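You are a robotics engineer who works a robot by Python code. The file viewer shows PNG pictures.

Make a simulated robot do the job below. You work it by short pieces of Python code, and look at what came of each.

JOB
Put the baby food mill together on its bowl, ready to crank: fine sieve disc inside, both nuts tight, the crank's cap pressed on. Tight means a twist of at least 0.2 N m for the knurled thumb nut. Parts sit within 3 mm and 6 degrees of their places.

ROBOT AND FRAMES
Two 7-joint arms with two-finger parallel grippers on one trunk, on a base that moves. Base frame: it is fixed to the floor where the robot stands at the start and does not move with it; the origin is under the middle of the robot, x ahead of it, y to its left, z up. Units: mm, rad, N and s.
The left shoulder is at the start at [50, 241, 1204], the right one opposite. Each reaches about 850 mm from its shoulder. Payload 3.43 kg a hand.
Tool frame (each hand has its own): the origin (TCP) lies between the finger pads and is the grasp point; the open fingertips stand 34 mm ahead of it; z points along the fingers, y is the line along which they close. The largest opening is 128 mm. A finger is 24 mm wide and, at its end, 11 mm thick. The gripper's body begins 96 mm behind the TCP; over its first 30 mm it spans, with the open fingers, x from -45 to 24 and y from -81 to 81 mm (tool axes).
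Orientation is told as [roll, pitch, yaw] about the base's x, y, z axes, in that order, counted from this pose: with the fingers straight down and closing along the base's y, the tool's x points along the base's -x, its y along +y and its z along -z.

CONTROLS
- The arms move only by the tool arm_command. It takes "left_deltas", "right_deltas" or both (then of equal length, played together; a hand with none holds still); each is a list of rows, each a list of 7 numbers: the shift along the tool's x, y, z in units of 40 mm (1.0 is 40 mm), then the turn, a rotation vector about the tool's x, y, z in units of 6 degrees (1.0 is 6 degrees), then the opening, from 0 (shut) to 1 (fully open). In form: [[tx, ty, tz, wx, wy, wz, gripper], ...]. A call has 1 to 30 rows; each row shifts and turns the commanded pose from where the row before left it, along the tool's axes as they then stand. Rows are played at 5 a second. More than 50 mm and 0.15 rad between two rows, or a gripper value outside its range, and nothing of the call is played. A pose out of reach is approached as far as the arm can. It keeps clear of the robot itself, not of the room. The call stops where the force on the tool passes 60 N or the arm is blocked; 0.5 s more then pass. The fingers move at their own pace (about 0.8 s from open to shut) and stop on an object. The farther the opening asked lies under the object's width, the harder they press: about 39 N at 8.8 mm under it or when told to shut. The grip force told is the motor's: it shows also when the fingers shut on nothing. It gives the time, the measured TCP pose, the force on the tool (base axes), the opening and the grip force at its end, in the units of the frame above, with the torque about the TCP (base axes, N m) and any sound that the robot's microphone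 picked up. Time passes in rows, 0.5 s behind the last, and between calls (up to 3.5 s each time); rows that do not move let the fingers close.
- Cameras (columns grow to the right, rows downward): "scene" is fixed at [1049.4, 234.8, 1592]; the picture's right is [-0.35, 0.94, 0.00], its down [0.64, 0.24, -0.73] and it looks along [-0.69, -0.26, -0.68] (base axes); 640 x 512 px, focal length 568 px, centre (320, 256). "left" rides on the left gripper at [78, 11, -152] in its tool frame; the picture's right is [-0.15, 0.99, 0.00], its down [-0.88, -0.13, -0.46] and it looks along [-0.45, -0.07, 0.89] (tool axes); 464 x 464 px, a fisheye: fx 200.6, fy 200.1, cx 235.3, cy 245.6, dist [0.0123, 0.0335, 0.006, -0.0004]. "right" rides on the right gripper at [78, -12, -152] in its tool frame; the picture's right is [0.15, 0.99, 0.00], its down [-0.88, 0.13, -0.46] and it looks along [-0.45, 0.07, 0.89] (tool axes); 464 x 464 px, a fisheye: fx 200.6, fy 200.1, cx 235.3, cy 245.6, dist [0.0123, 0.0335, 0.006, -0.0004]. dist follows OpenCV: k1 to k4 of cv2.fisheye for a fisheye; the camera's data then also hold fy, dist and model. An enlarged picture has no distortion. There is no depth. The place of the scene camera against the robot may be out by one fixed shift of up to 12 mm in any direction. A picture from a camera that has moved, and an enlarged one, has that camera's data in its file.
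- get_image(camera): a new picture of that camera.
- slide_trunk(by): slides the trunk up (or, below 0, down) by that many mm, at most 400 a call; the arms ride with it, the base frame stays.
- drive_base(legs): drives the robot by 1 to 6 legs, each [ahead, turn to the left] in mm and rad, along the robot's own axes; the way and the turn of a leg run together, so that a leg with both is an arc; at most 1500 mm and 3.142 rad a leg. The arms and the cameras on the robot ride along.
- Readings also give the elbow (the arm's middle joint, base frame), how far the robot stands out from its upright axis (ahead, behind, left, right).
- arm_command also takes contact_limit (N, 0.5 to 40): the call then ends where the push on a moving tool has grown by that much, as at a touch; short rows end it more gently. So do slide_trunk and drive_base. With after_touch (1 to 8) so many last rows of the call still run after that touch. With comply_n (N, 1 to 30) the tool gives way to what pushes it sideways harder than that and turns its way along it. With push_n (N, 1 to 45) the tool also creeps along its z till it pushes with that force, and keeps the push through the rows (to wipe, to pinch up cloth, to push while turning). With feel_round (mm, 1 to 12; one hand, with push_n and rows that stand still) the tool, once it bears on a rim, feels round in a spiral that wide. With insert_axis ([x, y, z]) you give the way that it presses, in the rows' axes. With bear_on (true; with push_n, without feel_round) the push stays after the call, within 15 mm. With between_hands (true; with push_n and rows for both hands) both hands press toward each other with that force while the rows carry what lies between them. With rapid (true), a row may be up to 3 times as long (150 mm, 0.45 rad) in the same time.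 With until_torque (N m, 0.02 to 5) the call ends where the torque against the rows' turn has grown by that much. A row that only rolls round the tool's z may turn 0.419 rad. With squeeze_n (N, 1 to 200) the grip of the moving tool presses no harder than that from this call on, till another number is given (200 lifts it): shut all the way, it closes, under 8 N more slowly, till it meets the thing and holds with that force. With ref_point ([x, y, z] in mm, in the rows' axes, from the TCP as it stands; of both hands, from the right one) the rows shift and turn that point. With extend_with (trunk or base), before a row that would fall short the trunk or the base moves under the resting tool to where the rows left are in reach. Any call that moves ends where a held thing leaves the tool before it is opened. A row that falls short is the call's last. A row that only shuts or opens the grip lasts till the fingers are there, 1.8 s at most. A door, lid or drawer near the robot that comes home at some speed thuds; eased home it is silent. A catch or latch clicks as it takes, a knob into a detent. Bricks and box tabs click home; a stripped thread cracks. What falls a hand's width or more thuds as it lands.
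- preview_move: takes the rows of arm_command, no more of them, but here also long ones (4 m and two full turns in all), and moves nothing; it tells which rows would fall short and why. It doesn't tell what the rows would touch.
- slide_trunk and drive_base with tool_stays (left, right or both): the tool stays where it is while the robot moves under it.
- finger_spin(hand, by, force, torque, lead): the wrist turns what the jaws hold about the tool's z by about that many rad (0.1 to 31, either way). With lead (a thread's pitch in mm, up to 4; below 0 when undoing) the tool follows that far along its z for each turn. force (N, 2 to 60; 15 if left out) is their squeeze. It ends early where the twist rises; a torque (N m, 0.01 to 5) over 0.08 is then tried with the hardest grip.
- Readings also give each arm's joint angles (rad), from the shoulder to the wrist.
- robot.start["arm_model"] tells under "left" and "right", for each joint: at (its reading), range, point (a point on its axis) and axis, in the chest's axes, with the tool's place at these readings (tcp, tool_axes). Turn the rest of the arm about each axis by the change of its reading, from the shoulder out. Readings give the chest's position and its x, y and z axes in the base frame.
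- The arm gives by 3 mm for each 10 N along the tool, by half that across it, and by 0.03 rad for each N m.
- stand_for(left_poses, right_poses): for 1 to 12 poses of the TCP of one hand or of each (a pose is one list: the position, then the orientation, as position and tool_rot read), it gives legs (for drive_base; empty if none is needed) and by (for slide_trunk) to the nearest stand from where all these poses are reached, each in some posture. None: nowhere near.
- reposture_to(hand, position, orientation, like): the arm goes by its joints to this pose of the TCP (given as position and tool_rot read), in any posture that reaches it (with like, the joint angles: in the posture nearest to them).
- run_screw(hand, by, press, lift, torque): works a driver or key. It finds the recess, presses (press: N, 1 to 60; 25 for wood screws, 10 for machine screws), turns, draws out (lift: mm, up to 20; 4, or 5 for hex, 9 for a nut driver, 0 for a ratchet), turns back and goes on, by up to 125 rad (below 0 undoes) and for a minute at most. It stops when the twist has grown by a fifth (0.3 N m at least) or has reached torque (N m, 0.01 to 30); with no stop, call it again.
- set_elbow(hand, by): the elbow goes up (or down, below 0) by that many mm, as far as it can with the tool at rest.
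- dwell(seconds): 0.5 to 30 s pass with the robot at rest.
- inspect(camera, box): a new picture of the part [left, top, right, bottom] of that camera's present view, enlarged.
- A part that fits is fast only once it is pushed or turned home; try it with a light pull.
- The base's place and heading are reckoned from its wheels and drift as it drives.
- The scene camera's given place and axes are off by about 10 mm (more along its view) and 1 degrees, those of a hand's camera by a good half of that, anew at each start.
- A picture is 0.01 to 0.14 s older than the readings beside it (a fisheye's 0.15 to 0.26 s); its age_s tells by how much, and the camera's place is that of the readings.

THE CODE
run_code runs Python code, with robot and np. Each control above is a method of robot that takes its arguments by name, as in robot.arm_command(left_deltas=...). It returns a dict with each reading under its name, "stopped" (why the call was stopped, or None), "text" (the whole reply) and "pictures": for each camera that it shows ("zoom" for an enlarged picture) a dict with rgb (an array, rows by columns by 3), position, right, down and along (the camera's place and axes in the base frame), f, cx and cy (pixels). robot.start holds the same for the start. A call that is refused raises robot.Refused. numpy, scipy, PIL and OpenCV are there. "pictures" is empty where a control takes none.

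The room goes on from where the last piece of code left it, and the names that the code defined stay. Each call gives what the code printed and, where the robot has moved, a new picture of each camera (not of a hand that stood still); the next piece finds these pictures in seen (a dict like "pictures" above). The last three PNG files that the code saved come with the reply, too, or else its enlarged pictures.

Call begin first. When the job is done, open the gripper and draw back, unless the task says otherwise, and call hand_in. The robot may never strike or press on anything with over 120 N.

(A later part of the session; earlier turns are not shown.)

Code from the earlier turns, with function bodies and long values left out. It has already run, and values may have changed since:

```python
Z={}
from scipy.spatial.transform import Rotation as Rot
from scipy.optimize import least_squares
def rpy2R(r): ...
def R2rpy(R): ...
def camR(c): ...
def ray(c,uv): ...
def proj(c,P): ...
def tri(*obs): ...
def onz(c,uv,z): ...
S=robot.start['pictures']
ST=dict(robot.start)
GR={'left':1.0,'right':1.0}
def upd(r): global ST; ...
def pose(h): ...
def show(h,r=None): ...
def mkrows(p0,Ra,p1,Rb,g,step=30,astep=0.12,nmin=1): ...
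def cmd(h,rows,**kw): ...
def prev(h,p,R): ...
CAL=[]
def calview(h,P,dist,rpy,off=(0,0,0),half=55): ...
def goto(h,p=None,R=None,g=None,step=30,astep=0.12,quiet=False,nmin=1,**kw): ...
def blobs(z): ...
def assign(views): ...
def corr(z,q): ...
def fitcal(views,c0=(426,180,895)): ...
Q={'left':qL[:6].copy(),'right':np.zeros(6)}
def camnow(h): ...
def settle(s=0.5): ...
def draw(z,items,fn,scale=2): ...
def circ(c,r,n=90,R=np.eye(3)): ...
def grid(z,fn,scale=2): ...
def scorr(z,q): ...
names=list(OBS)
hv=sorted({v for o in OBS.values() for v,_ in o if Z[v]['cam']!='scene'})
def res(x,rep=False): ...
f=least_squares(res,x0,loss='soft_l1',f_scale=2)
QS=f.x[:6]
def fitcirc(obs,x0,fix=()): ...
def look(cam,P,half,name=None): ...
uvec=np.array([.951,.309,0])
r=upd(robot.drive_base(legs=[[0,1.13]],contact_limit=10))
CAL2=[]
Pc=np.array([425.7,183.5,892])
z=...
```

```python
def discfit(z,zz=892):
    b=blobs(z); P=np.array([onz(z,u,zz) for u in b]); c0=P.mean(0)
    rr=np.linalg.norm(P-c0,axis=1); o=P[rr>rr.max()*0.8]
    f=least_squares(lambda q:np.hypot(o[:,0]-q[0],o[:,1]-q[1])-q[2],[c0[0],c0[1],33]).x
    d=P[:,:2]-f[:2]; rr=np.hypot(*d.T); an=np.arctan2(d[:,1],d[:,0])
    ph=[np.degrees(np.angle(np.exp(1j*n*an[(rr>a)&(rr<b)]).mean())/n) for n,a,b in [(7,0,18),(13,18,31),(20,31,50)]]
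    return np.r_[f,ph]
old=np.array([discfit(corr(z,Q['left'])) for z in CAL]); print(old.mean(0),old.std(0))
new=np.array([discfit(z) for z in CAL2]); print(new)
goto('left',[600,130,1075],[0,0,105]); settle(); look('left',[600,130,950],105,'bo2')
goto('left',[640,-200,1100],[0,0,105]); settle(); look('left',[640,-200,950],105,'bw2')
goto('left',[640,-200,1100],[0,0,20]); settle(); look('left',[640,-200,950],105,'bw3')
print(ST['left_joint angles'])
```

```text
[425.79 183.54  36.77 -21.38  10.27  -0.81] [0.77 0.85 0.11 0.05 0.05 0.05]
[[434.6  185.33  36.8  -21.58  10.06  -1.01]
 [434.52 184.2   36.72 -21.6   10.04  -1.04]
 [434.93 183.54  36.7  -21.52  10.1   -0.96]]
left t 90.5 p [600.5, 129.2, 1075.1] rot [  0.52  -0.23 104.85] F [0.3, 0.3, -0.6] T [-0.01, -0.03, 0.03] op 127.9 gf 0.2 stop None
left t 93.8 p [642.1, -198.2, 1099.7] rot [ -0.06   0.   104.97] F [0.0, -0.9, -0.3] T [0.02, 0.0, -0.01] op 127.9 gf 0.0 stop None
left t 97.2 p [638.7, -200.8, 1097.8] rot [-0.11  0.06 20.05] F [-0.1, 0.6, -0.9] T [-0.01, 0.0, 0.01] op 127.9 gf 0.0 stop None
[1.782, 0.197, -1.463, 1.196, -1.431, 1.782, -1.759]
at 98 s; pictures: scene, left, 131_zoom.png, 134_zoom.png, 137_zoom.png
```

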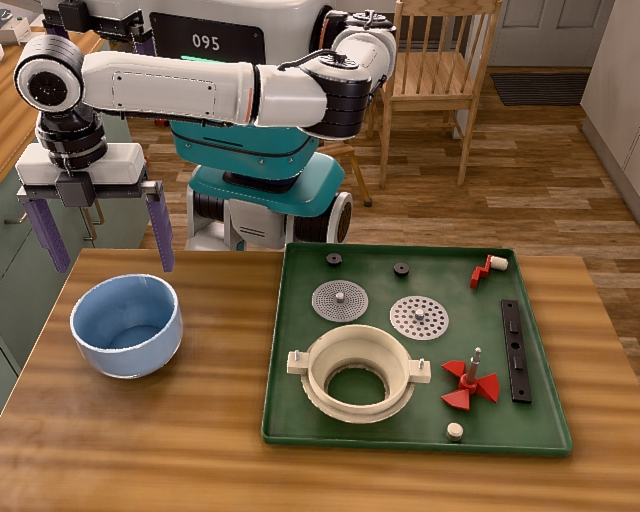

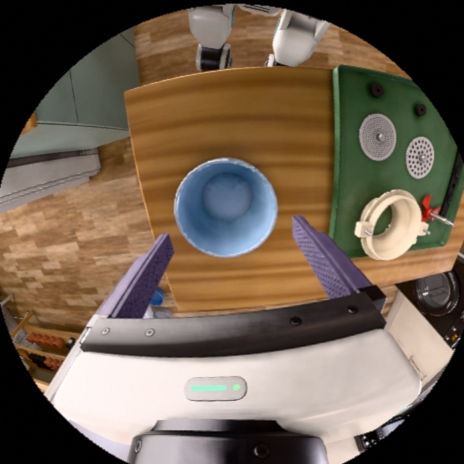

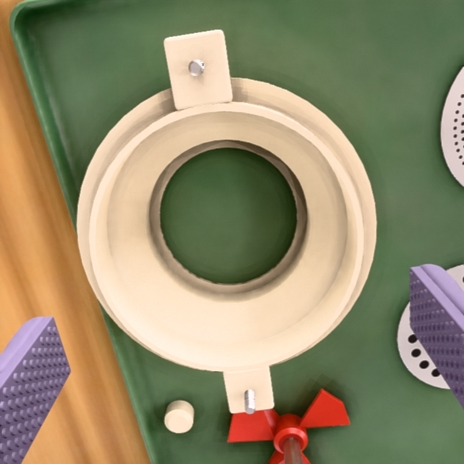

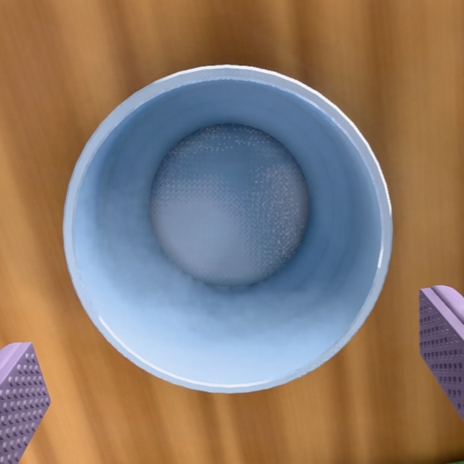

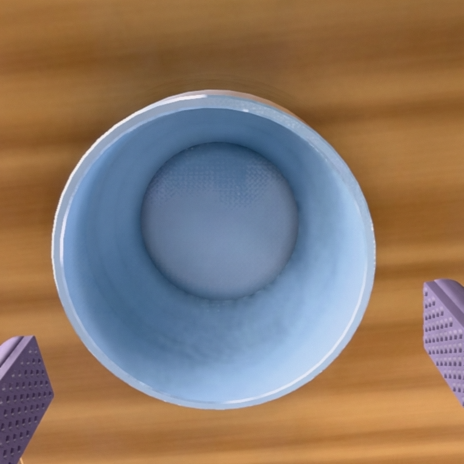

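```python
Rd=Rot.from_euler('z',-0.21,degrees=True).as_matrix(); o_=np.array([425.79,183.54,0]); n_=np.array([434.7,184.35,0])
def W(P): return Rd@(np.array(P,float)-o_)+n_
PT={n:W(P) for n,P in zip(names,f.x[6+6*len(hv):].reshape(-1,3))}
ZOLD=set(k for k in Z if k not in('bo2','bw2','bw3'))
for k in ZOLD:
    c=Z[k]; c['position']=W(c['position'])
    for a in('right','down','along'): c[a]=Rd@c[a]
QS0=QS.copy(); QS=np.r_[W(S['scene']['position']+QS0[:3])-S['scene']['position'],Rot.from_matrix(Rd@Rot.from_rotvec(QS0[3:]).as_matrix()).as_rotvec()]
SC=scorr(S['scene'],QS)
print(PT)
print(onz(Z['bo2'],(196,67),975.5),onz(Z['bo2'],(250,409),975.5))
bw=fitcirc([(Z['bowl'],[(86,245),(380,38),(546,160),(260,375),(180,103),(450,315),(130,337),(490,65)]),(Z['bw2'],[(63,230),(228,65),(393,225),(228,393)]),(Z['bw3'],[(52,250),(214,94),(376,250),(214,410)])],[637,-220,975,72]);print('bowl out',bw)
for k,pts in [('bw2',[(63,230),(228,65),(393,225),(228,393)]),('bw3',[(52,250),(214,94),(376,250),(214,410)])]: print(fitcirc([(Z[k],pts)],bw[0],fix=(2,)))
print(fitcirc([(Z['bw2'],[(74,230),(228,79),(382,225),(228,385)]),(Z['bw3'],[(63,250),(214,107),(365,250),(214,401)])],bw[0],fix=(2,)))
BOWL=bw[0]
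draw(Z['bw2'],[circ(BOWL[:3],BOWL[3]),circ(BOWL[:3],70.5)],'a.png')
BODY=W([593.2,129.0,959.5])
draw(Z['bo2'],[circ(BODY,68.5),circ(BODY,65.5),circ(BODY+[0,0,-19.5],79),PT['studL'],PT['studR']],'b.png')
```

```text
{'studL': array([581.02, 210.27, 975.27]), 'studR': array([622.71,  48.14, 975.94]), 'shaft': array([541.69, 278.1 , 978.79]), 'cap': array([621.99, 272.15, 901.43]), 'bh_near': array([365.16, 319.87, 897.63]), 'bh_mid': array([447.65, 336.08, 897.39]), 'bh_far': array([530.04, 352.27, 897.9 ]), 'hub1': array([338.81, 251.27, 912.15]), 'hub2': array([339.02, 261.16, 912.62]), 'hub3': array([317.02, 251.96, 911.68]), 'end1': array([262.87, 270.22, 906.65]), 'end2': array([263.11, 275.82, 907.06]), 'blade1': array([526.48, 235.93, 902.8 ]), 'blade2': array([513.03, 312.73, 903.01]), 'blade3': array([586.53, 285.56, 902.36])}
[623.55  48.18 975.5 ] [581.19 209.9  975.5 ]
bowl out (array([ 642.  , -208.63,  982.1 ,   74.48]), 1.11)
(array([ 643.15, -210.35,  982.1 ,   73.88]), 0.07)
(array([ 642.84, -208.25,  982.1 ,   74.27]), 0.09)
(array([ 642.83, -209.26,  982.1 ,   69.19]), 0.68)
at 98 s; pictures: a.png, b.png
```

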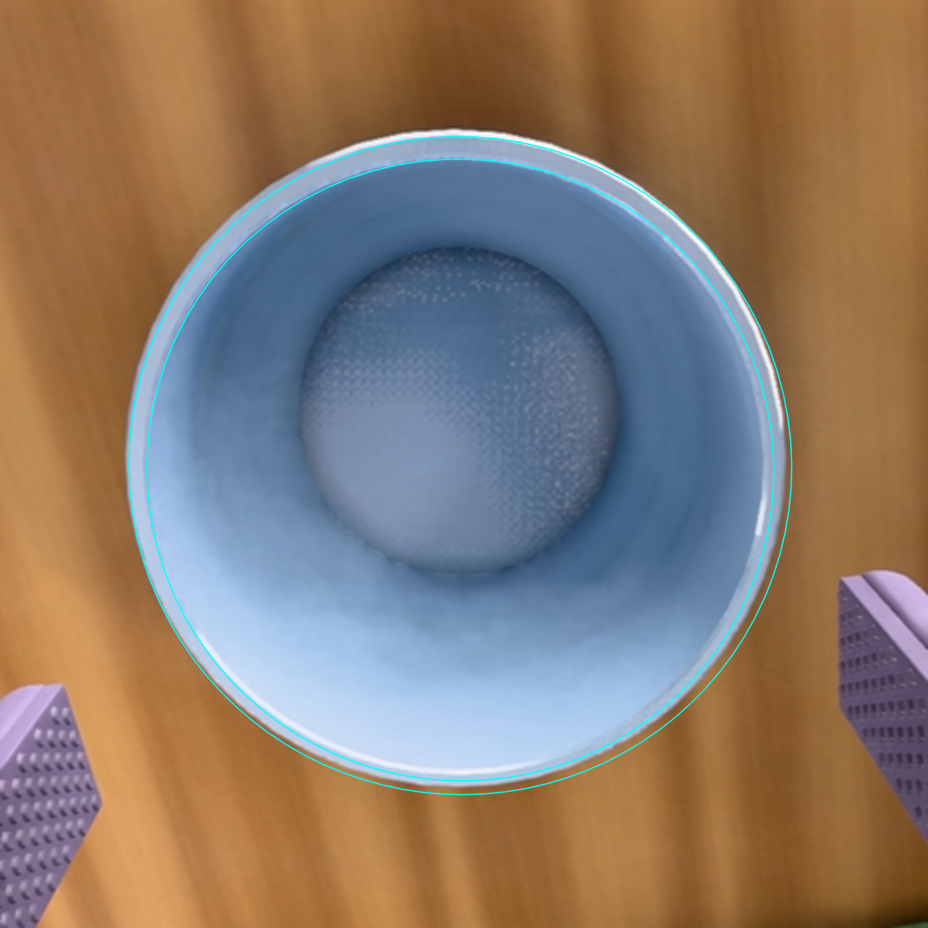

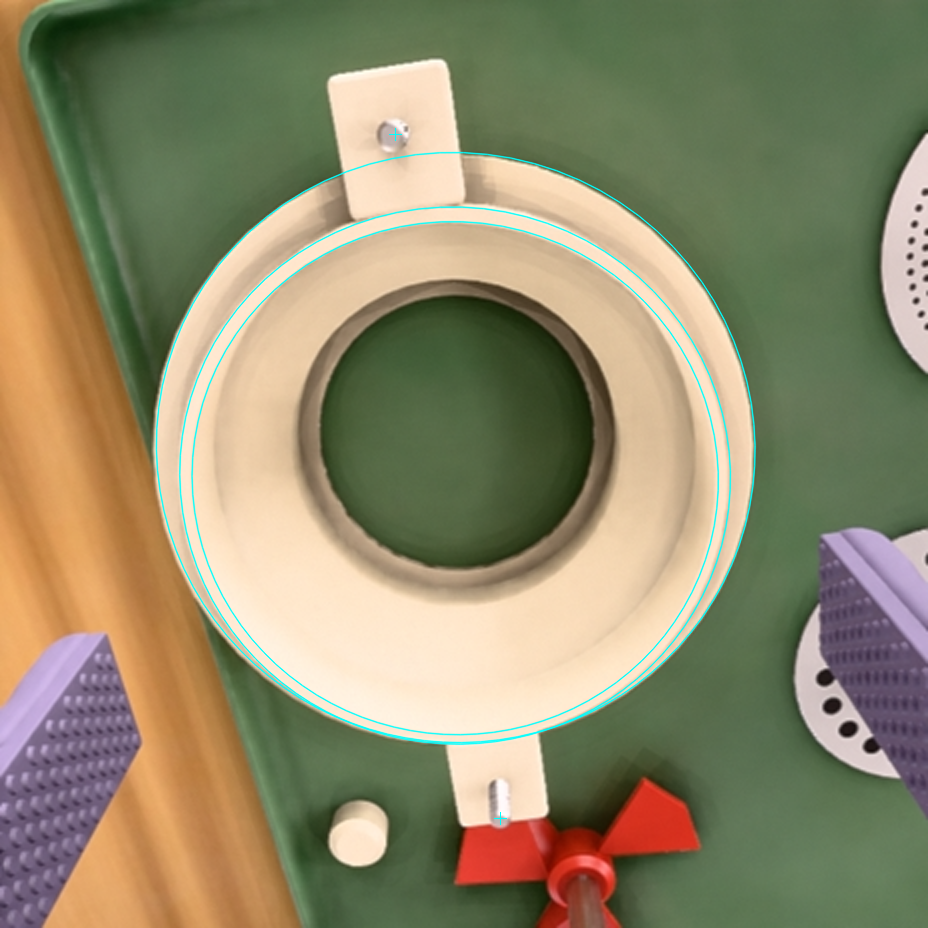

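```python
def rel(h,d,g=None,n=None,step=20,rv=None,quiet=False,**kw):
    # shift by d in base axes, turn by rv (base axes, rad)
    p0,Ra=pose(h); d=np.array(d,float); Rb=Ra if rv is None else Rot.from_rotvec(rv).as_matrix()@Ra
    rows=mkrows(p0,Ra,p0+d,Rb,GR[h] if g is None else g,step,0.12,n or 1)
    r=cmd(h,rows,**kw)
    if not quiet or r['stopped']: show(h,r)
    return r
def grip(h,g,**kw):
    r=cmd(h,[[0,0,0,0,0,0,g]]*2,**kw); show(h,r); return r
def tcp(h,v): p,R=pose(h); return p+R@np.array(v,float)
goto('left',[480,115,1080],[0,0,105],g=0.0); settle()
z=look('left',tcp('left',[0,0,20]),35,'tips')
cn=camnow('left')
box=lambda y0,y1:[np.array([tcp('left',v) for v in [(12,y0,-10),(12,y0,34),(12,y1,34),(12,y1,-10)]])]
draw(z,box(0,11)+box(0,-11),'a.png')
goto('left',[490,118,945]); 
r=rel('left',[0,0,-30],step=2,contact_limit=3); print(r['text'])
rel('left',[0,0,40])
```

```text
left t 100.7 p [480.9, 115.6, 1080.7] rot [ -0.11  -0.11 104.91] F [-0.1, 0.3, -0.4] T [0.02, 0.0, 0.01] op 0.0 gf 27.0 stop None
left t 102.6 p [490.1, 117.8, 947.0] rot [  0.    -0.34 104.68] F [0.2, 0.9, -0.6] T [0.02, 0.0, 0.02] op 0.0 gf 27.3 stop None
left t 105.9 p [489.6, 117.7, 922.9] rot [ -0.06  -0.23 104.68] F [-0.2, 0.0, 0.6] T [0.01, 0.03, -0.03] op 0.0 gf 27.0 stop stopped in row 14 (left hand): the force on the tool changed by as much as was asked; the commanded pose now lies on the row's line, as far along as the tool got
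t: 105.9
left_position: [489.6, 117.7, 922.9]
left_tool_rot: [-0.001, -0.004, 1.827]
left_wrist_force: [-0.2, 0.0, 0.6]
left_torque: [0.01, 0.03, -0.03]
left_opening: 0.0
left_gripper_force: 27.0
left_joint angles: [1.473, 1.363, -1.634, 2.075, -1.669, 1.445, -0.59]
left_elbow: [253.5, 297.6, 1198.3]
right_position: [410.7, -327.4, 1191.3]
right_tool_rot: [0.0, -0.002, -0.002]
right_wrist_force: [1.0, 0.1, -0.4]
right_torque: [0.03, 0.0, 0.02]
right_opening: 127.8
right_gripper_force: 0.1
right_joint angles: [2.08, 0.51, -1.326, 2.004, 2.199, -1.794, 1.625]
right_elbow: [410.1, -618.8, 1349.4]
left joints allow a turn about the tool's z of: [2.269, -3.491]
trunk travel left (down, up): [-380.0, 21.0]
robot x, y, heading: [117.9, -240.5, -0.003]
stands out: [439.0, 280.0, 603.0, 438.0]
chest position: [119.4, -241.8, 1208.7]
chest axes: [[1.0, -0.0037, 0.0001], [0.0037, 1.0, 0.0], [-0.0001, 0.0, 1.0]]
stopped in row 14 (left hand): the force on the tool changed by as much as was asked; the commanded pose now lies on the row's line, as far along as the tool got
left t 106.8 p [491.1, 118.4, 961.8] rot [ -0.06  -0.23 104.68] F [0.5, -0.8, 0.0] T [-0.02, 0.02, 0.0] op 0.0 gf 26.5 stop None
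at 107 s; pictures: scene, left, a.png
```

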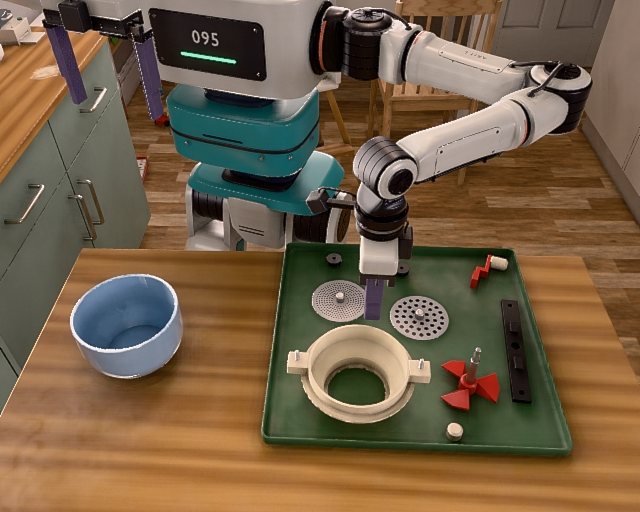

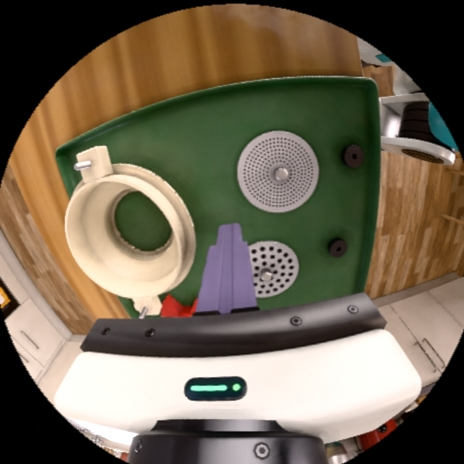

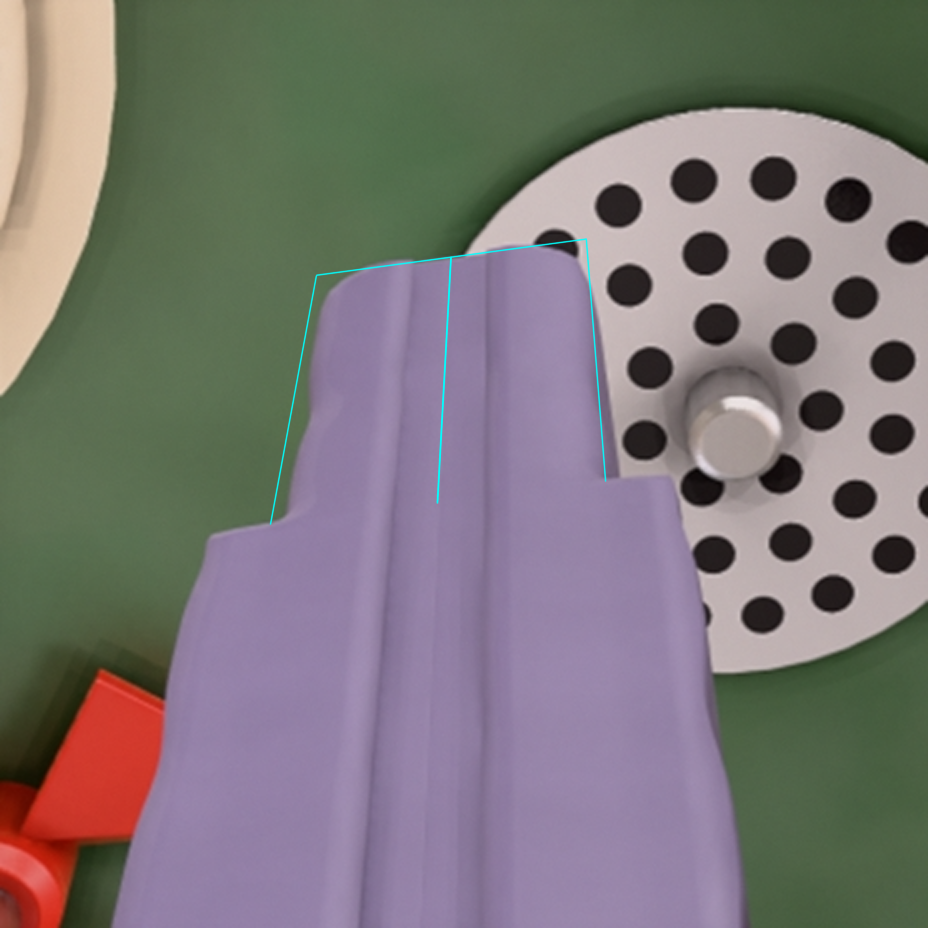

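```python
a=np.radians(14.4); gp=BODY-67*np.array([np.cos(a),np.sin(a),0])
rel('left',[0,0,70],g=0.17)
goto('left',[gp[0],gp[1],1010],[0,0,104.4]); settle()
z=look('left',gp,45); 
draw(z,[circ(BODY,68.5),circ(BODY,65.5),gp,tcp('left',[0,0,959.5*-1+pose('left')[0][2]])],'a.png',scale=1)
r=goto('left',[gp[0],gp[1],979],[0,0,104.4],step=5,contact_limit=5); settle()
z=look('left',gp,45); grid(z,'b.png',1)
z=look('scene',gp,60); grid(z,'c.png',1)
```

```text
left t 108.0 p [490.0, 119.3, 1032.8] rot [ -0.17  -0.23 104.68] F [-0.5, 0.4, 0.7] T [0.0, -0.02, 0.01] op 21.7 gf 0.0 stop None
left t 109.0 p [537.6, 111.4, 1009.6] rot [  0.17   0.11 104.74] F [0.7, 0.5, 0.2] T [0.03, -0.01, -0.01] op 21.7 gf 0.1 stop None
left t 111.3 p [536.4, 112.1, 979.5] rot [  0.17   0.17 104.28] F [-0.2, -0.3, 0.2] T [-0.01, 0.0, -0.01] op 21.7 gf 0.0 stop None
at 112 s; pictures: scene, left, a.png, b.png, c.png
```

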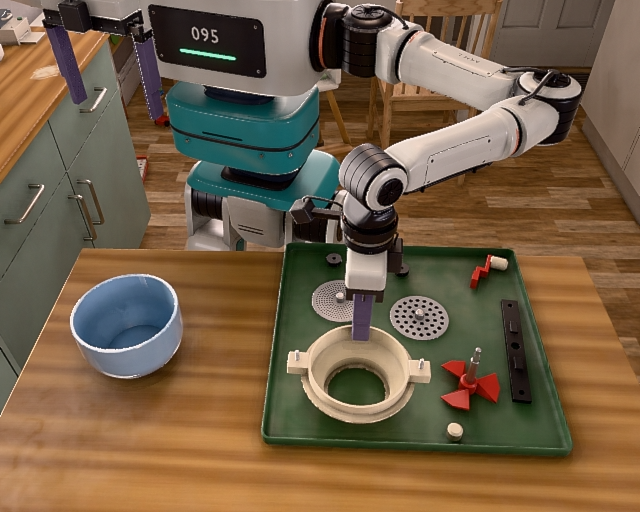

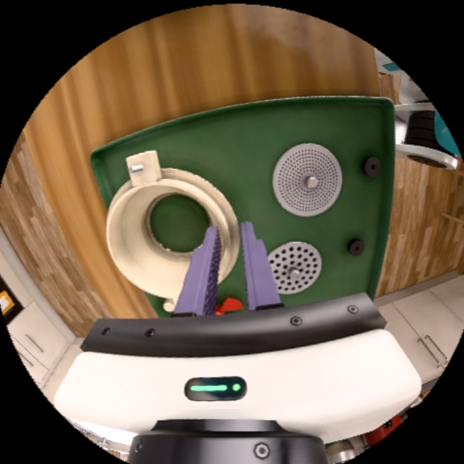

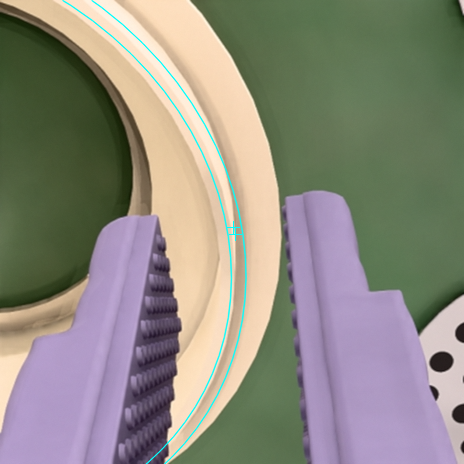

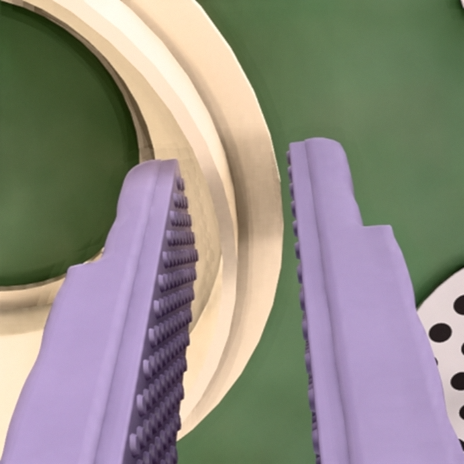

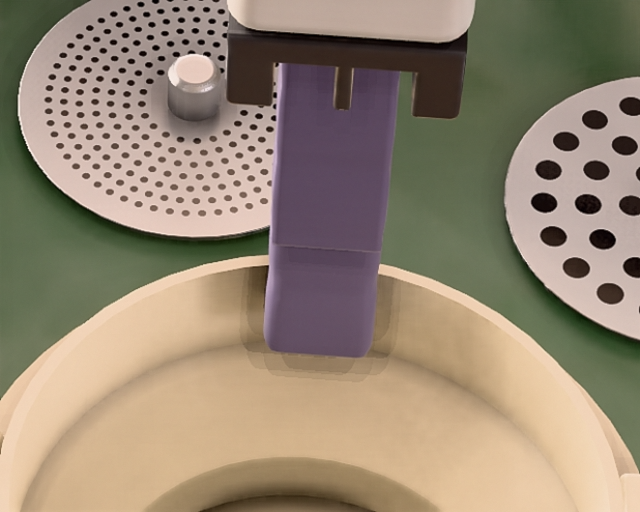

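```python
grip('left',0.07); grip('left',0.0); r=settle(); show('left')
rel('left',[0,0,25],step=5); r=settle(1); show('left')
z=look('left',BODY+[0,0,25],105,'held1')
z=look('scene',BODY+[0,0,5],90,'held1s')
```

```text
left t 112.5 p [536.5, 111.8, 979.6] rot [  0.29  -0.29 104.28] F [-0.3, -0.5, 0.2] T [0.0, 0.0, -0.03] op 7.9 gf 0.0 stop None
left t 113.5 p [536.5, 111.7, 979.7] rot [  0.29  -0.29 104.28] F [0.2, -0.2, 1.1] T [-0.06, -0.04, 0.0] op 3.1 gf 39.2 stop None
left t 114.0 p [536.4, 111.7, 979.7] rot [  0.29  -0.29 104.28] F [0.1, -0.6, -0.9] T [0.0, -0.01, -0.02] op 3.1 gf 38.7 stop None
left t 115.3 p [536.2, 113.7, 1004.0] rot [  0.4   -0.29 104.28] F [-0.6, -1.0, -1.7] T [-0.01, 0.07, -0.01] op 3.1 gf 39.4 stop None
left t 116.3 p [536.2, 113.6, 1003.6] rot [  0.4   -0.29 104.22] F [-0.9, -0.1, -1.7] T [-0.03, 0.09, 0.03] op 3.1 gf 38.8 stop None
at 116 s; pictures: scene, left, 160_zoom.png, 161_zoom.png
```

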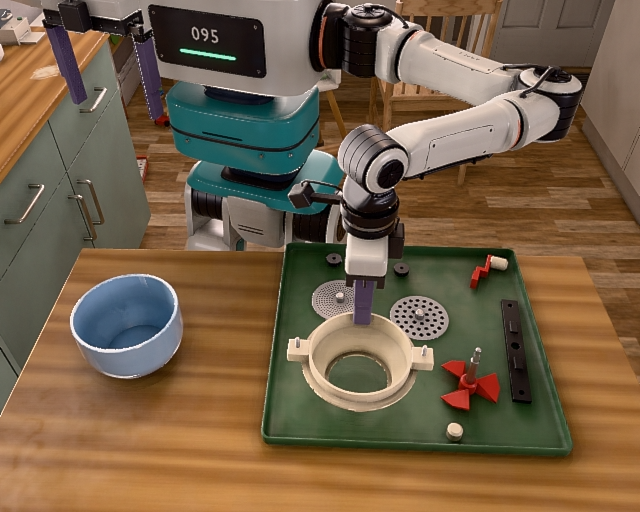

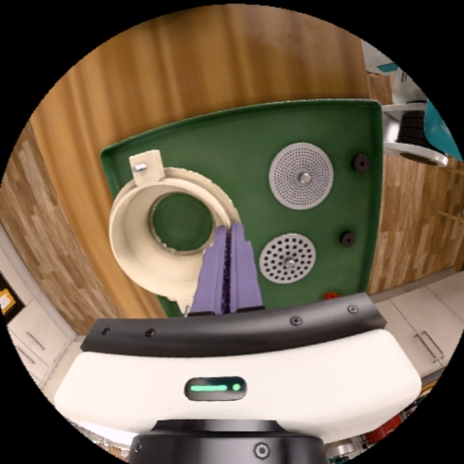

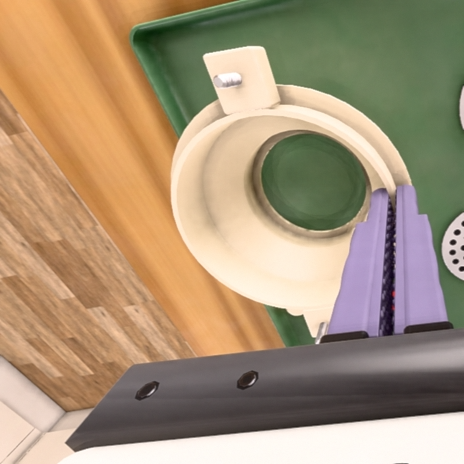

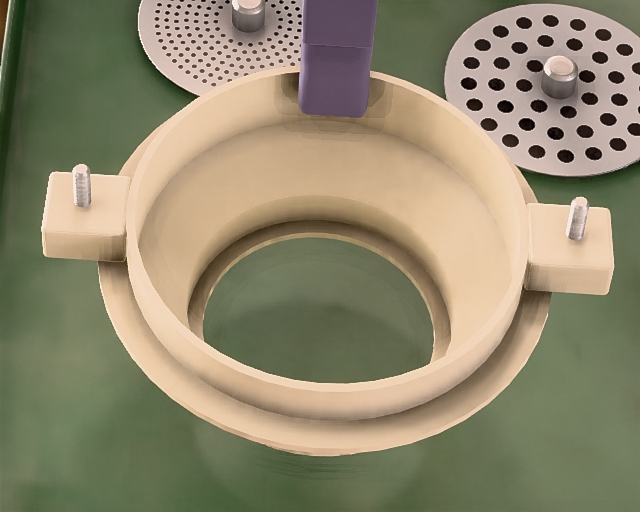

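```python
def onplane(c,uv,P,n):
    o,d=ray(c,uv); return o+d*((P-o)@n)/(d@n)
def fitcirc3(obs,c0,r,tilt=True,verbose=True):
    def rs(x):
        n=np.array([x[3],x[4],1]);n/=np.linalg.norm(n)
        return np.r_[[np.linalg.norm(onplane(z,uv,x[:3],n)-x[:3])-r for z,pts in obs for uv in pts],x[3:]*(2 if tilt else 1000)]
    f=least_squares(rs,np.r_[c0,0,0]); 
    if verbose: print('centre',f.x[:3],'normal lean deg',np.degrees(f.x[3:]),'rms',np.sqrt((f.fun**2).mean()).round(2))
    return f.x
H1,H1s=Z['held1'],Z['held1s']
print(tri((H1s,(80,168)),(H1,(218,81))))
print(onz(H1s,(580,201),1000))
x=fitcirc3([(H1s,[(127,215),(527,240),(325,392),(260,72),(420,86),(180,335),(470,349),(160,134),(490,143)]),(H1,[(171,190),(265,110),(290,308),(200,262),(200,127),(360,137)])],BODY+[0,0,25],68.5)
draw(H1s,[circ(BODY+[0,0,24.3],68.5),circ(BODY+[0,0,4.8],79),PT['studL']+[0,0,24.3],PT['studR']+[0,0,24.3]],'a.png',2)
draw(H1,[circ(BODY+[0,0,24.3],68.5),circ(BODY+[0,0,4.8],79),PT['studL']+[0,0,24.3],PT['studR']+[0,0,24.3]],'b.png',2)
```

```text
(array([ 620.34,   47.47, 1000.54]), array([0.58, 0.58]))
[ 577.85  210.45 1000.  ]
centre [598.6  128.31 981.29] normal lean deg [0.58 0.11] rms 1.1
at 116 s; pictures: a.png, b.png
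```

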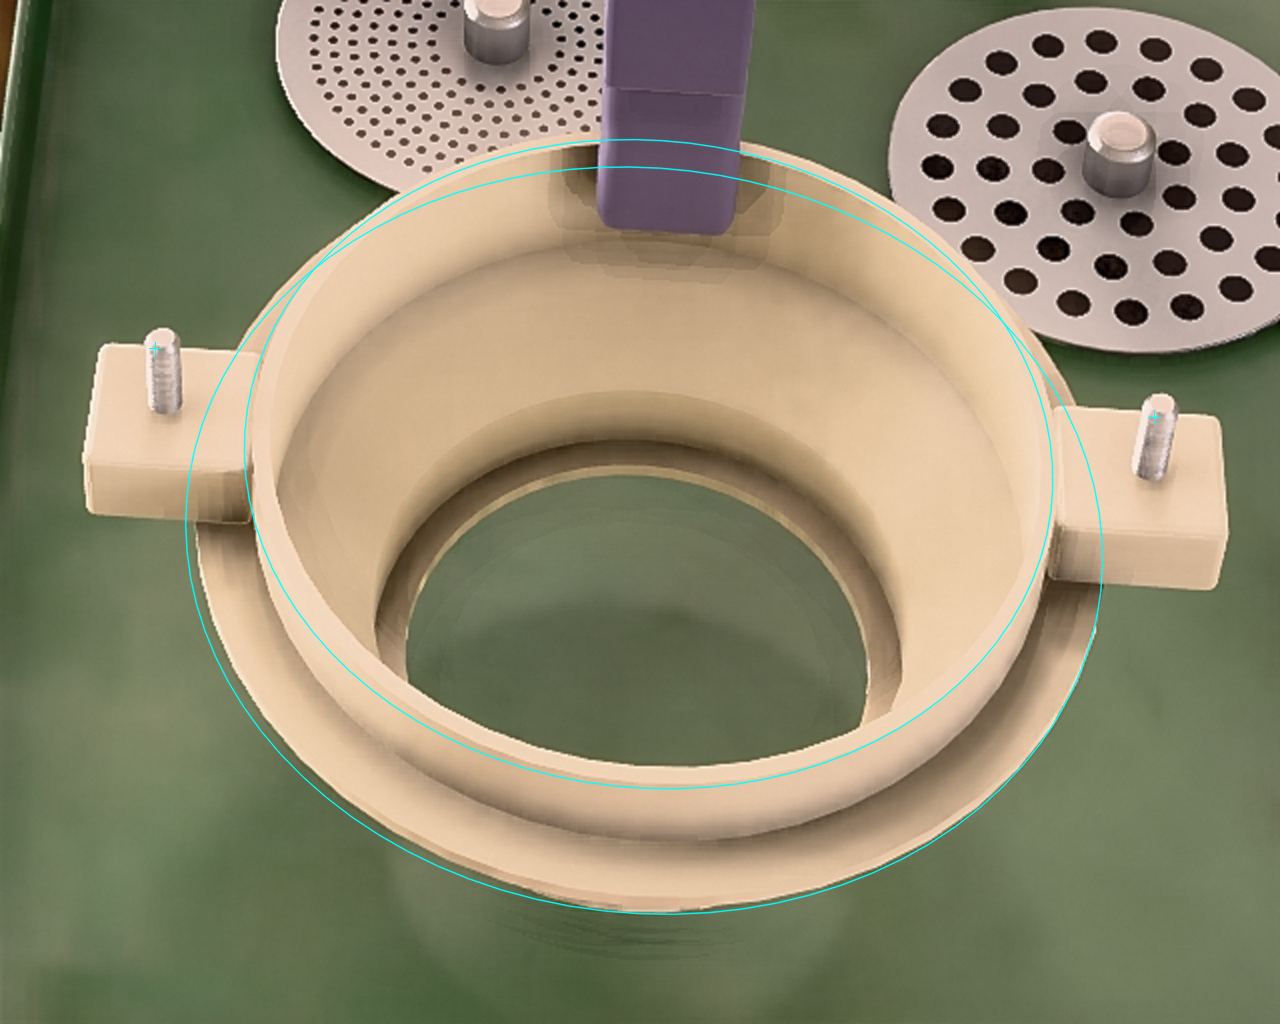

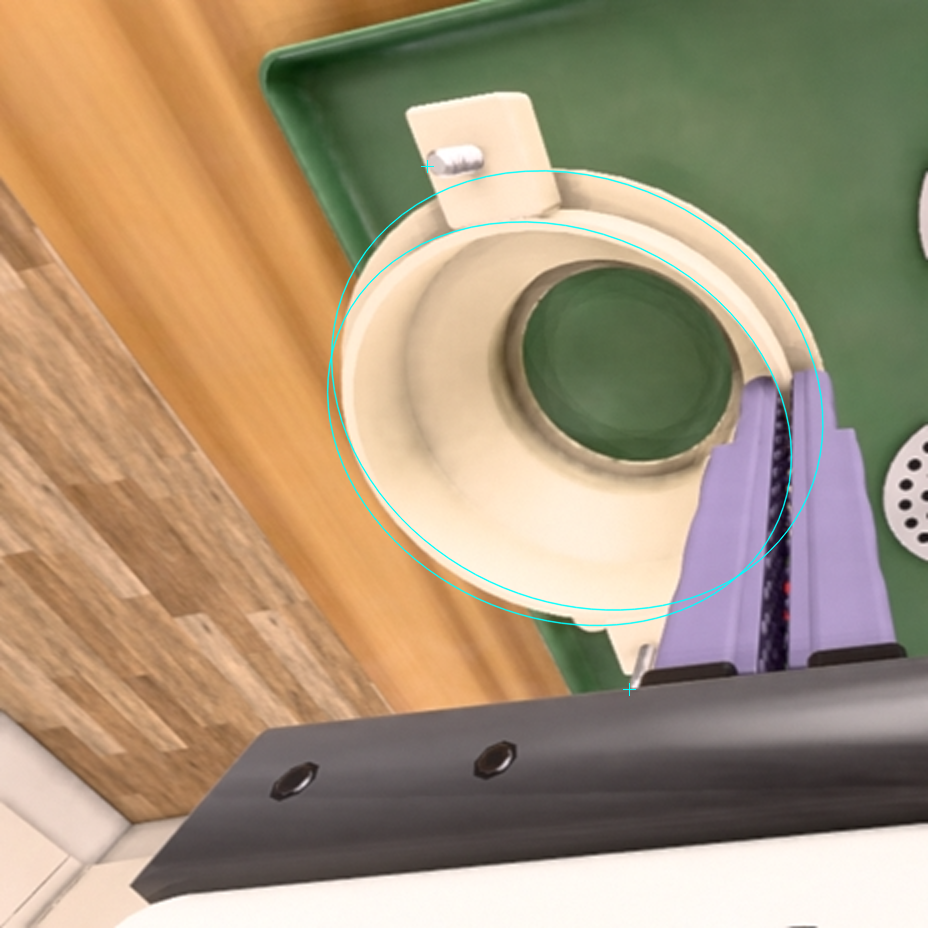

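```python
goto('right',[400,-420,1191],[0,0,0])
rel('left',[0,0,105],step=20)
BW=np.array([642.8,-209.2,980.]); YB=66.
a=np.radians(YB-90); tp=BW-65.2*np.array([np.cos(a),np.sin(a),0])
goto('left',[tp[0],tp[1],1108],[0,0,YB],step=20)
goto('left',[tp[0],tp[1],1060],[0,0,YB],step=8,contact_limit=4); settle()
z=look('left',BW+[0,0,30],105,'held2')
zs=look('scene',BW+[0,0,10],100,'held2s')
c=BW+[0,0,60]
draw(zs,[circ(BW,74.5),circ(c,68.5),circ(c+[0,0,-19.5],79)],'a.png',2)
draw(z,[circ(BW,74.5),circ(c,68.5),circ(c+[0,0,-19.5],79)],'b.png',2)
```

```text
right t 117.6 p [399.7, -420.5, 1193.1] rot [ 0.11  0.   -0.17] F [0.0, -0.3, 1.1] T [-0.02, -0.02, -0.05] op 127.8 gf 0.1 stop None
left t 119.3 p [536.1, 113.1, 1109.3] rot [  0.4   -0.29 104.22] F [-0.1, 0.1, -1.5] T [-0.01, 0.1, -0.01] op 3.1 gf 39.0 stop None
left t 122.7 p [581.4, -185.5, 1110.0] rot [-0.74 -0.17 65.95] F [-0.2, -0.3, -0.9] T [-0.01, 0.08, 0.01] op 3.1 gf 39.4 stop None
left t 125.0 p [583.9, -179.6, 1059.4] rot [ 0.69 -0.17 65.95] F [-0.4, -0.4, -0.2] T [0.06, 0.08, 0.0] op 3.1 gf 38.7 stop None
at 126 s; pictures: scene, right, left, a.png, b.png
```

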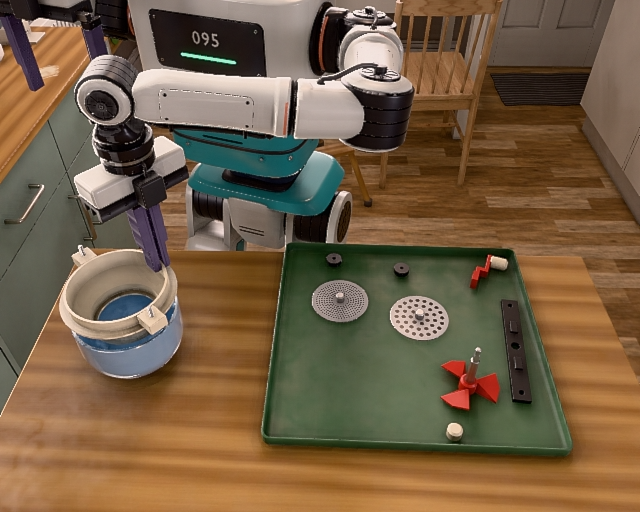

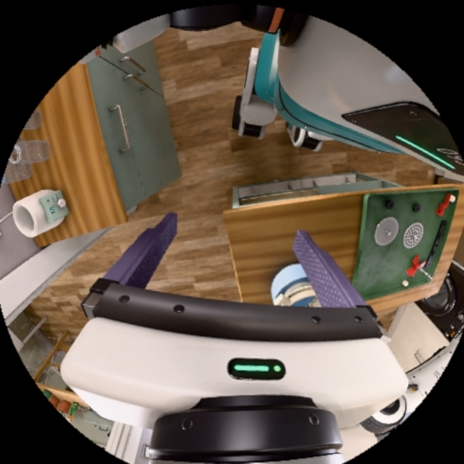

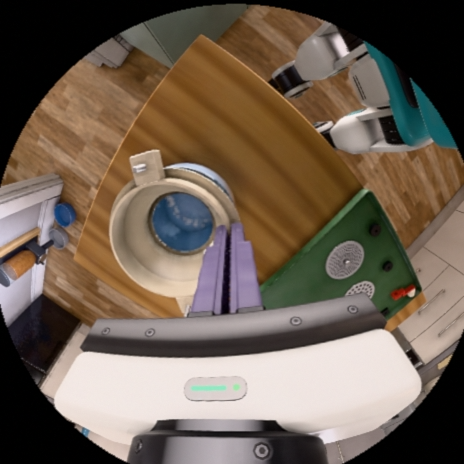

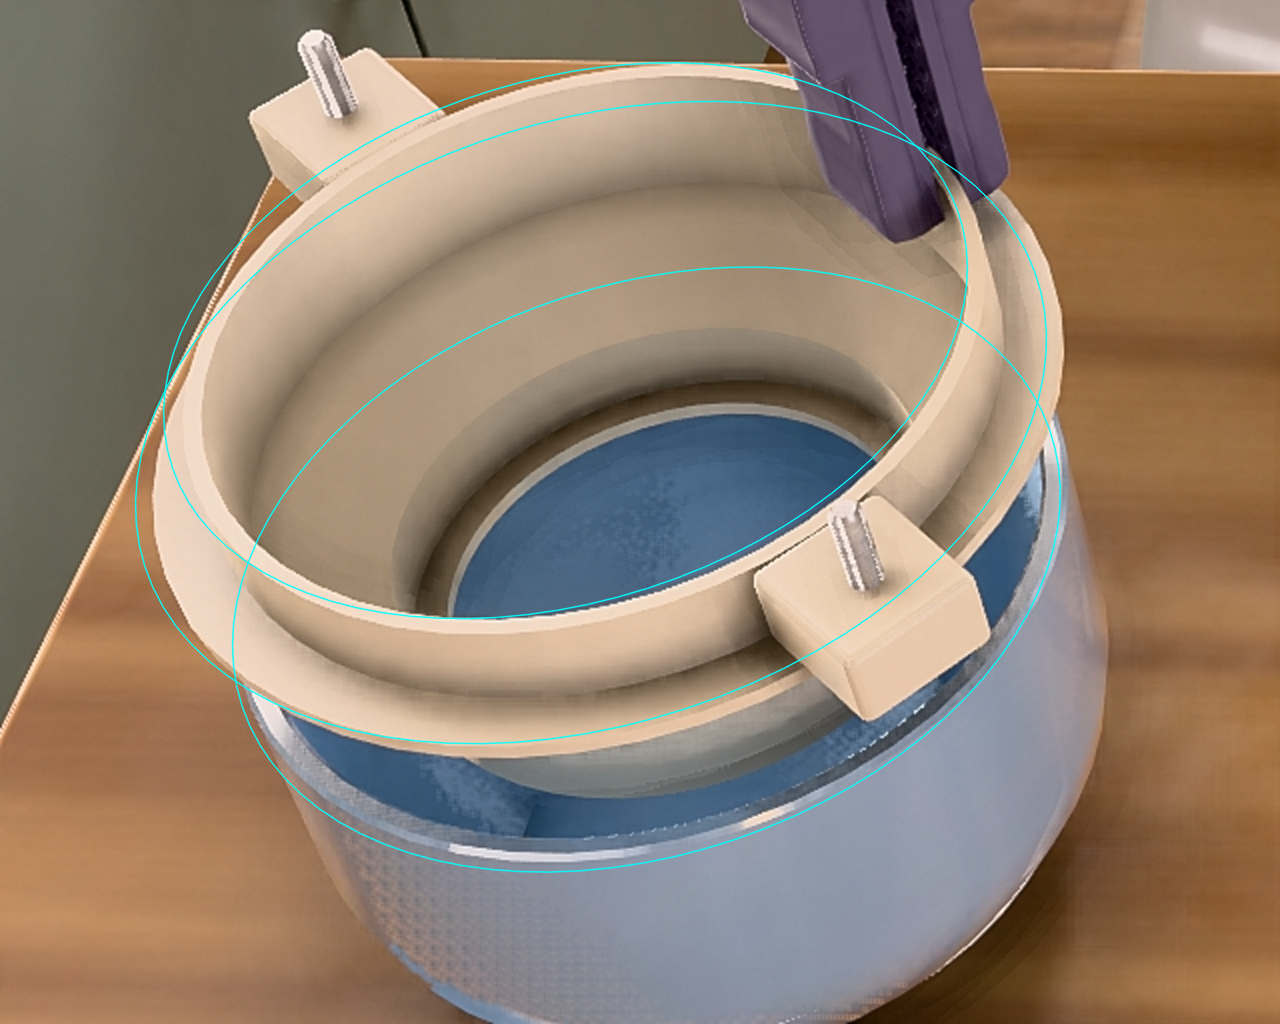

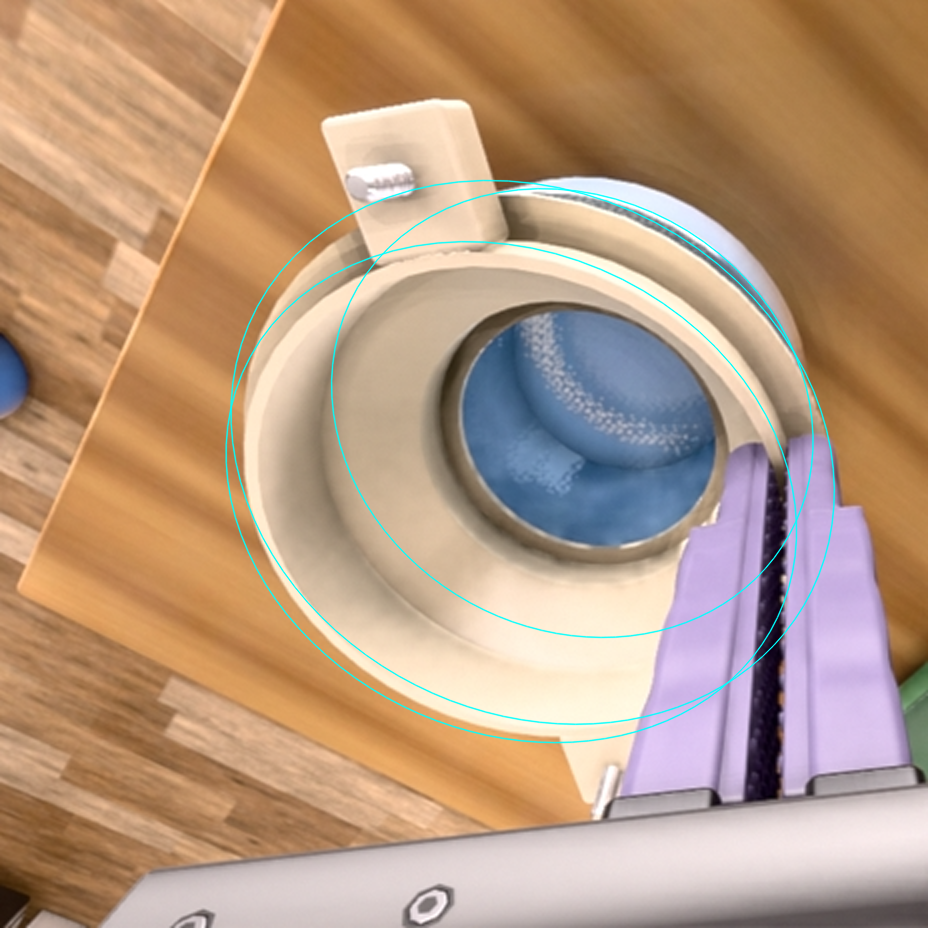

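```python
def meas(h): return np.array(ST[h+'_position'],float), rpy2R(ST[h+'_tool_rot'])
EST={h:meas(h) for h in('left','right')}
def pose(h): return EST[h][0].copy(),EST[h][1].copy()
def resync(h): EST[h]=meas(h)
def cmd(h,rows,**kw):
    p,R=pose(h); p0=p.copy()
    r=upd(robot.arm_command(**{h+'_deltas':rows},**kw)); GR[h]=rows[-1][6]
    for w in rows:
        p=p+R@np.array(w[:3])*40; R=R@Rot.from_rotvec(np.radians(np.array(w[3:6])*6)).as_matrix()
    pm,Rm=meas(h); d=p-p0; moved=np.linalg.norm(d)>0.5 or any(np.any(w[3:6]) for w in rows)
    if r['stopped'] and np.linalg.norm(d)>0.5:
        u=d/np.linalg.norm(d); p=p0+u*((pm-p0)@u)
    if 'push_n' in kw:
        u=R@np.array(kw.get('insert_axis',[0,0,1.])); p=p+u*((pm-p)@u)
    rv=Rot.from_matrix(Rm@R.T).as_rotvec()
    if np.linalg.norm(pm-p)>5 or np.linalg.norm(rv)>0.025 or any(k in kw for k in('comply_n','feel_round','ref_point')): EST[h]=(pm,Rm)
    else:
        k=0.25 if moved else 0.0
        EST[h]=(p+k*(pm-p),Rot.from_rotvec(k*rv).as_matrix()@R)
    return r
def info(r): print([l for l in r['text'].split('\n') if not l.startswith(('left_','right_','chest','t:','robot x','stands','trunk'))])
rel('left',[0,-2.7,-20],step=5,contact_limit=4)
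r=rel('left',[0,0,-25],step=1.5,contact_limit=3); r=settle(1); show('left')
z=look('left',BW+[0,0,10],105,'held3')
zs=look('scene',BW+[0,0,0],100,'held3s')
c=BW+[0,0,22]
draw(zs,[circ(BW,74.5),circ(c,68.5),circ(c+[0,0,-19.5],79)],'a.png',2)
```

```text
left t 127.0 p [585.2, -182.9, 1038.0] rot [ 0.69 -0.17 65.95] F [-0.6, -0.3, -1.9] T [0.03, 0.08, 0.03] op 3.1 gf 39.2 stop None
left t 130.1 p [585.4, -182.4, 1022.9] rot [ 0.63 -0.17 65.95] F [-0.1, 0.7, -0.4] T [0.04, -0.04, 0.0] op 3.1 gf 39.0 stop stopped in row 13 (left hand): the force on the tool changed by as much as was asked; the commanded pose now lies on the row's line, as far along as the tool got
left t 131.1 p [585.3, -182.4, 1022.8] rot [ 0.46 -0.11 66.  ] F [-0.4, -0.5, -0.9] T [0.04, -0.03, 0.02] op 3.1 gf 39.1 stop None
at 131 s; pictures: scene, left, a.png
```

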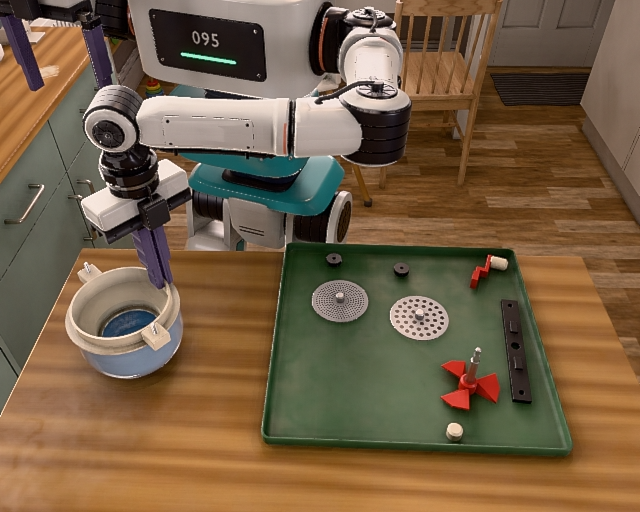

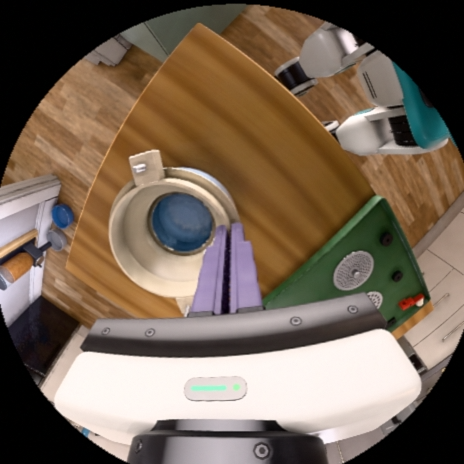

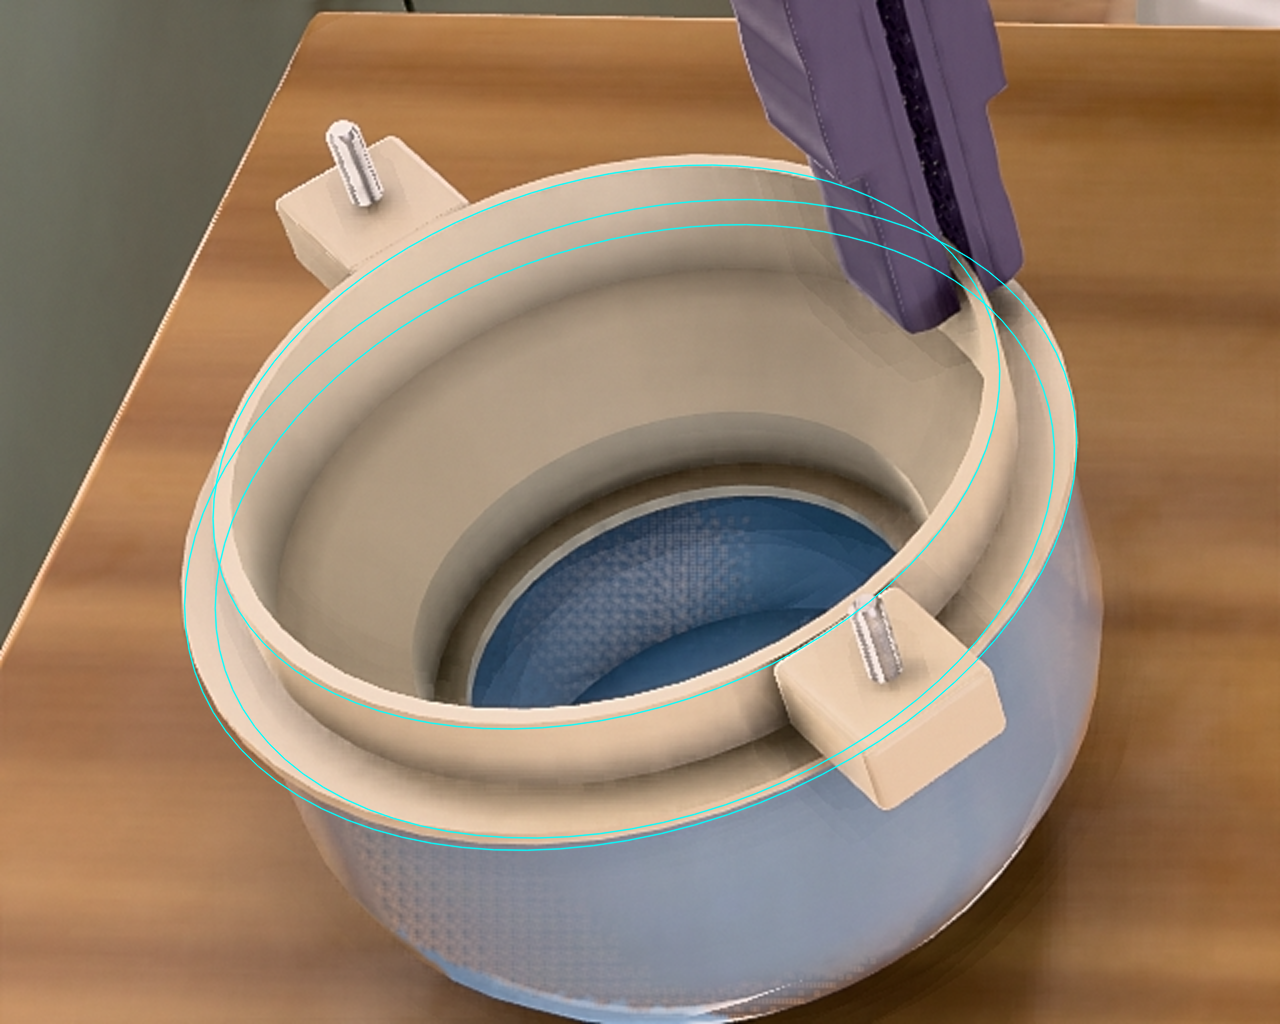

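```python
grip('left',0.13); 
rel('left',[0,0,60],step=10)
goto('left',[BW[0],BW[1],1110],[0,0,YB],g=1.0); settle()
z=look('left',BW+[0,0,10],105,'seat1')
zs=look('scene',BW+[0,0,0],100,'seat1s')
c=BW+[0,0,22.5]
draw(zs,[circ(c,68.5),circ(c+[0,0,-19.5],79)],'a.png',2)
draw(z,[circ(c,68.5),circ(c+[0,0,-19.5],79),circ(c+[0,0,-68],41.6)],'b.png',2)
```

```text
left t 132.3 p [585.4, -182.4, 1022.9] rot [ 0.46 -0.11 66.  ] F [0.9, -0.2, -0.6] T [0.01, 0.01, 0.0] op 15.9 gf 0.1 stop None
left t 134.2 p [582.7, -181.6, 1081.1] rot [ 0.46 -0.11 66.  ] F [-0.5, -0.5, 0.8] T [0.01, -0.02, -0.03] op 15.9 gf 0.1 stop None
left t 135.3 p [641.0, -210.3, 1110.9] rot [ 0.17  0.06 65.78] F [0.0, -0.8, 0.0] T [-0.02, 0.01, -0.01] op 128.0 gf 0.0 stop None
at 136 s; pictures: scene, left, a.png, b.png
```

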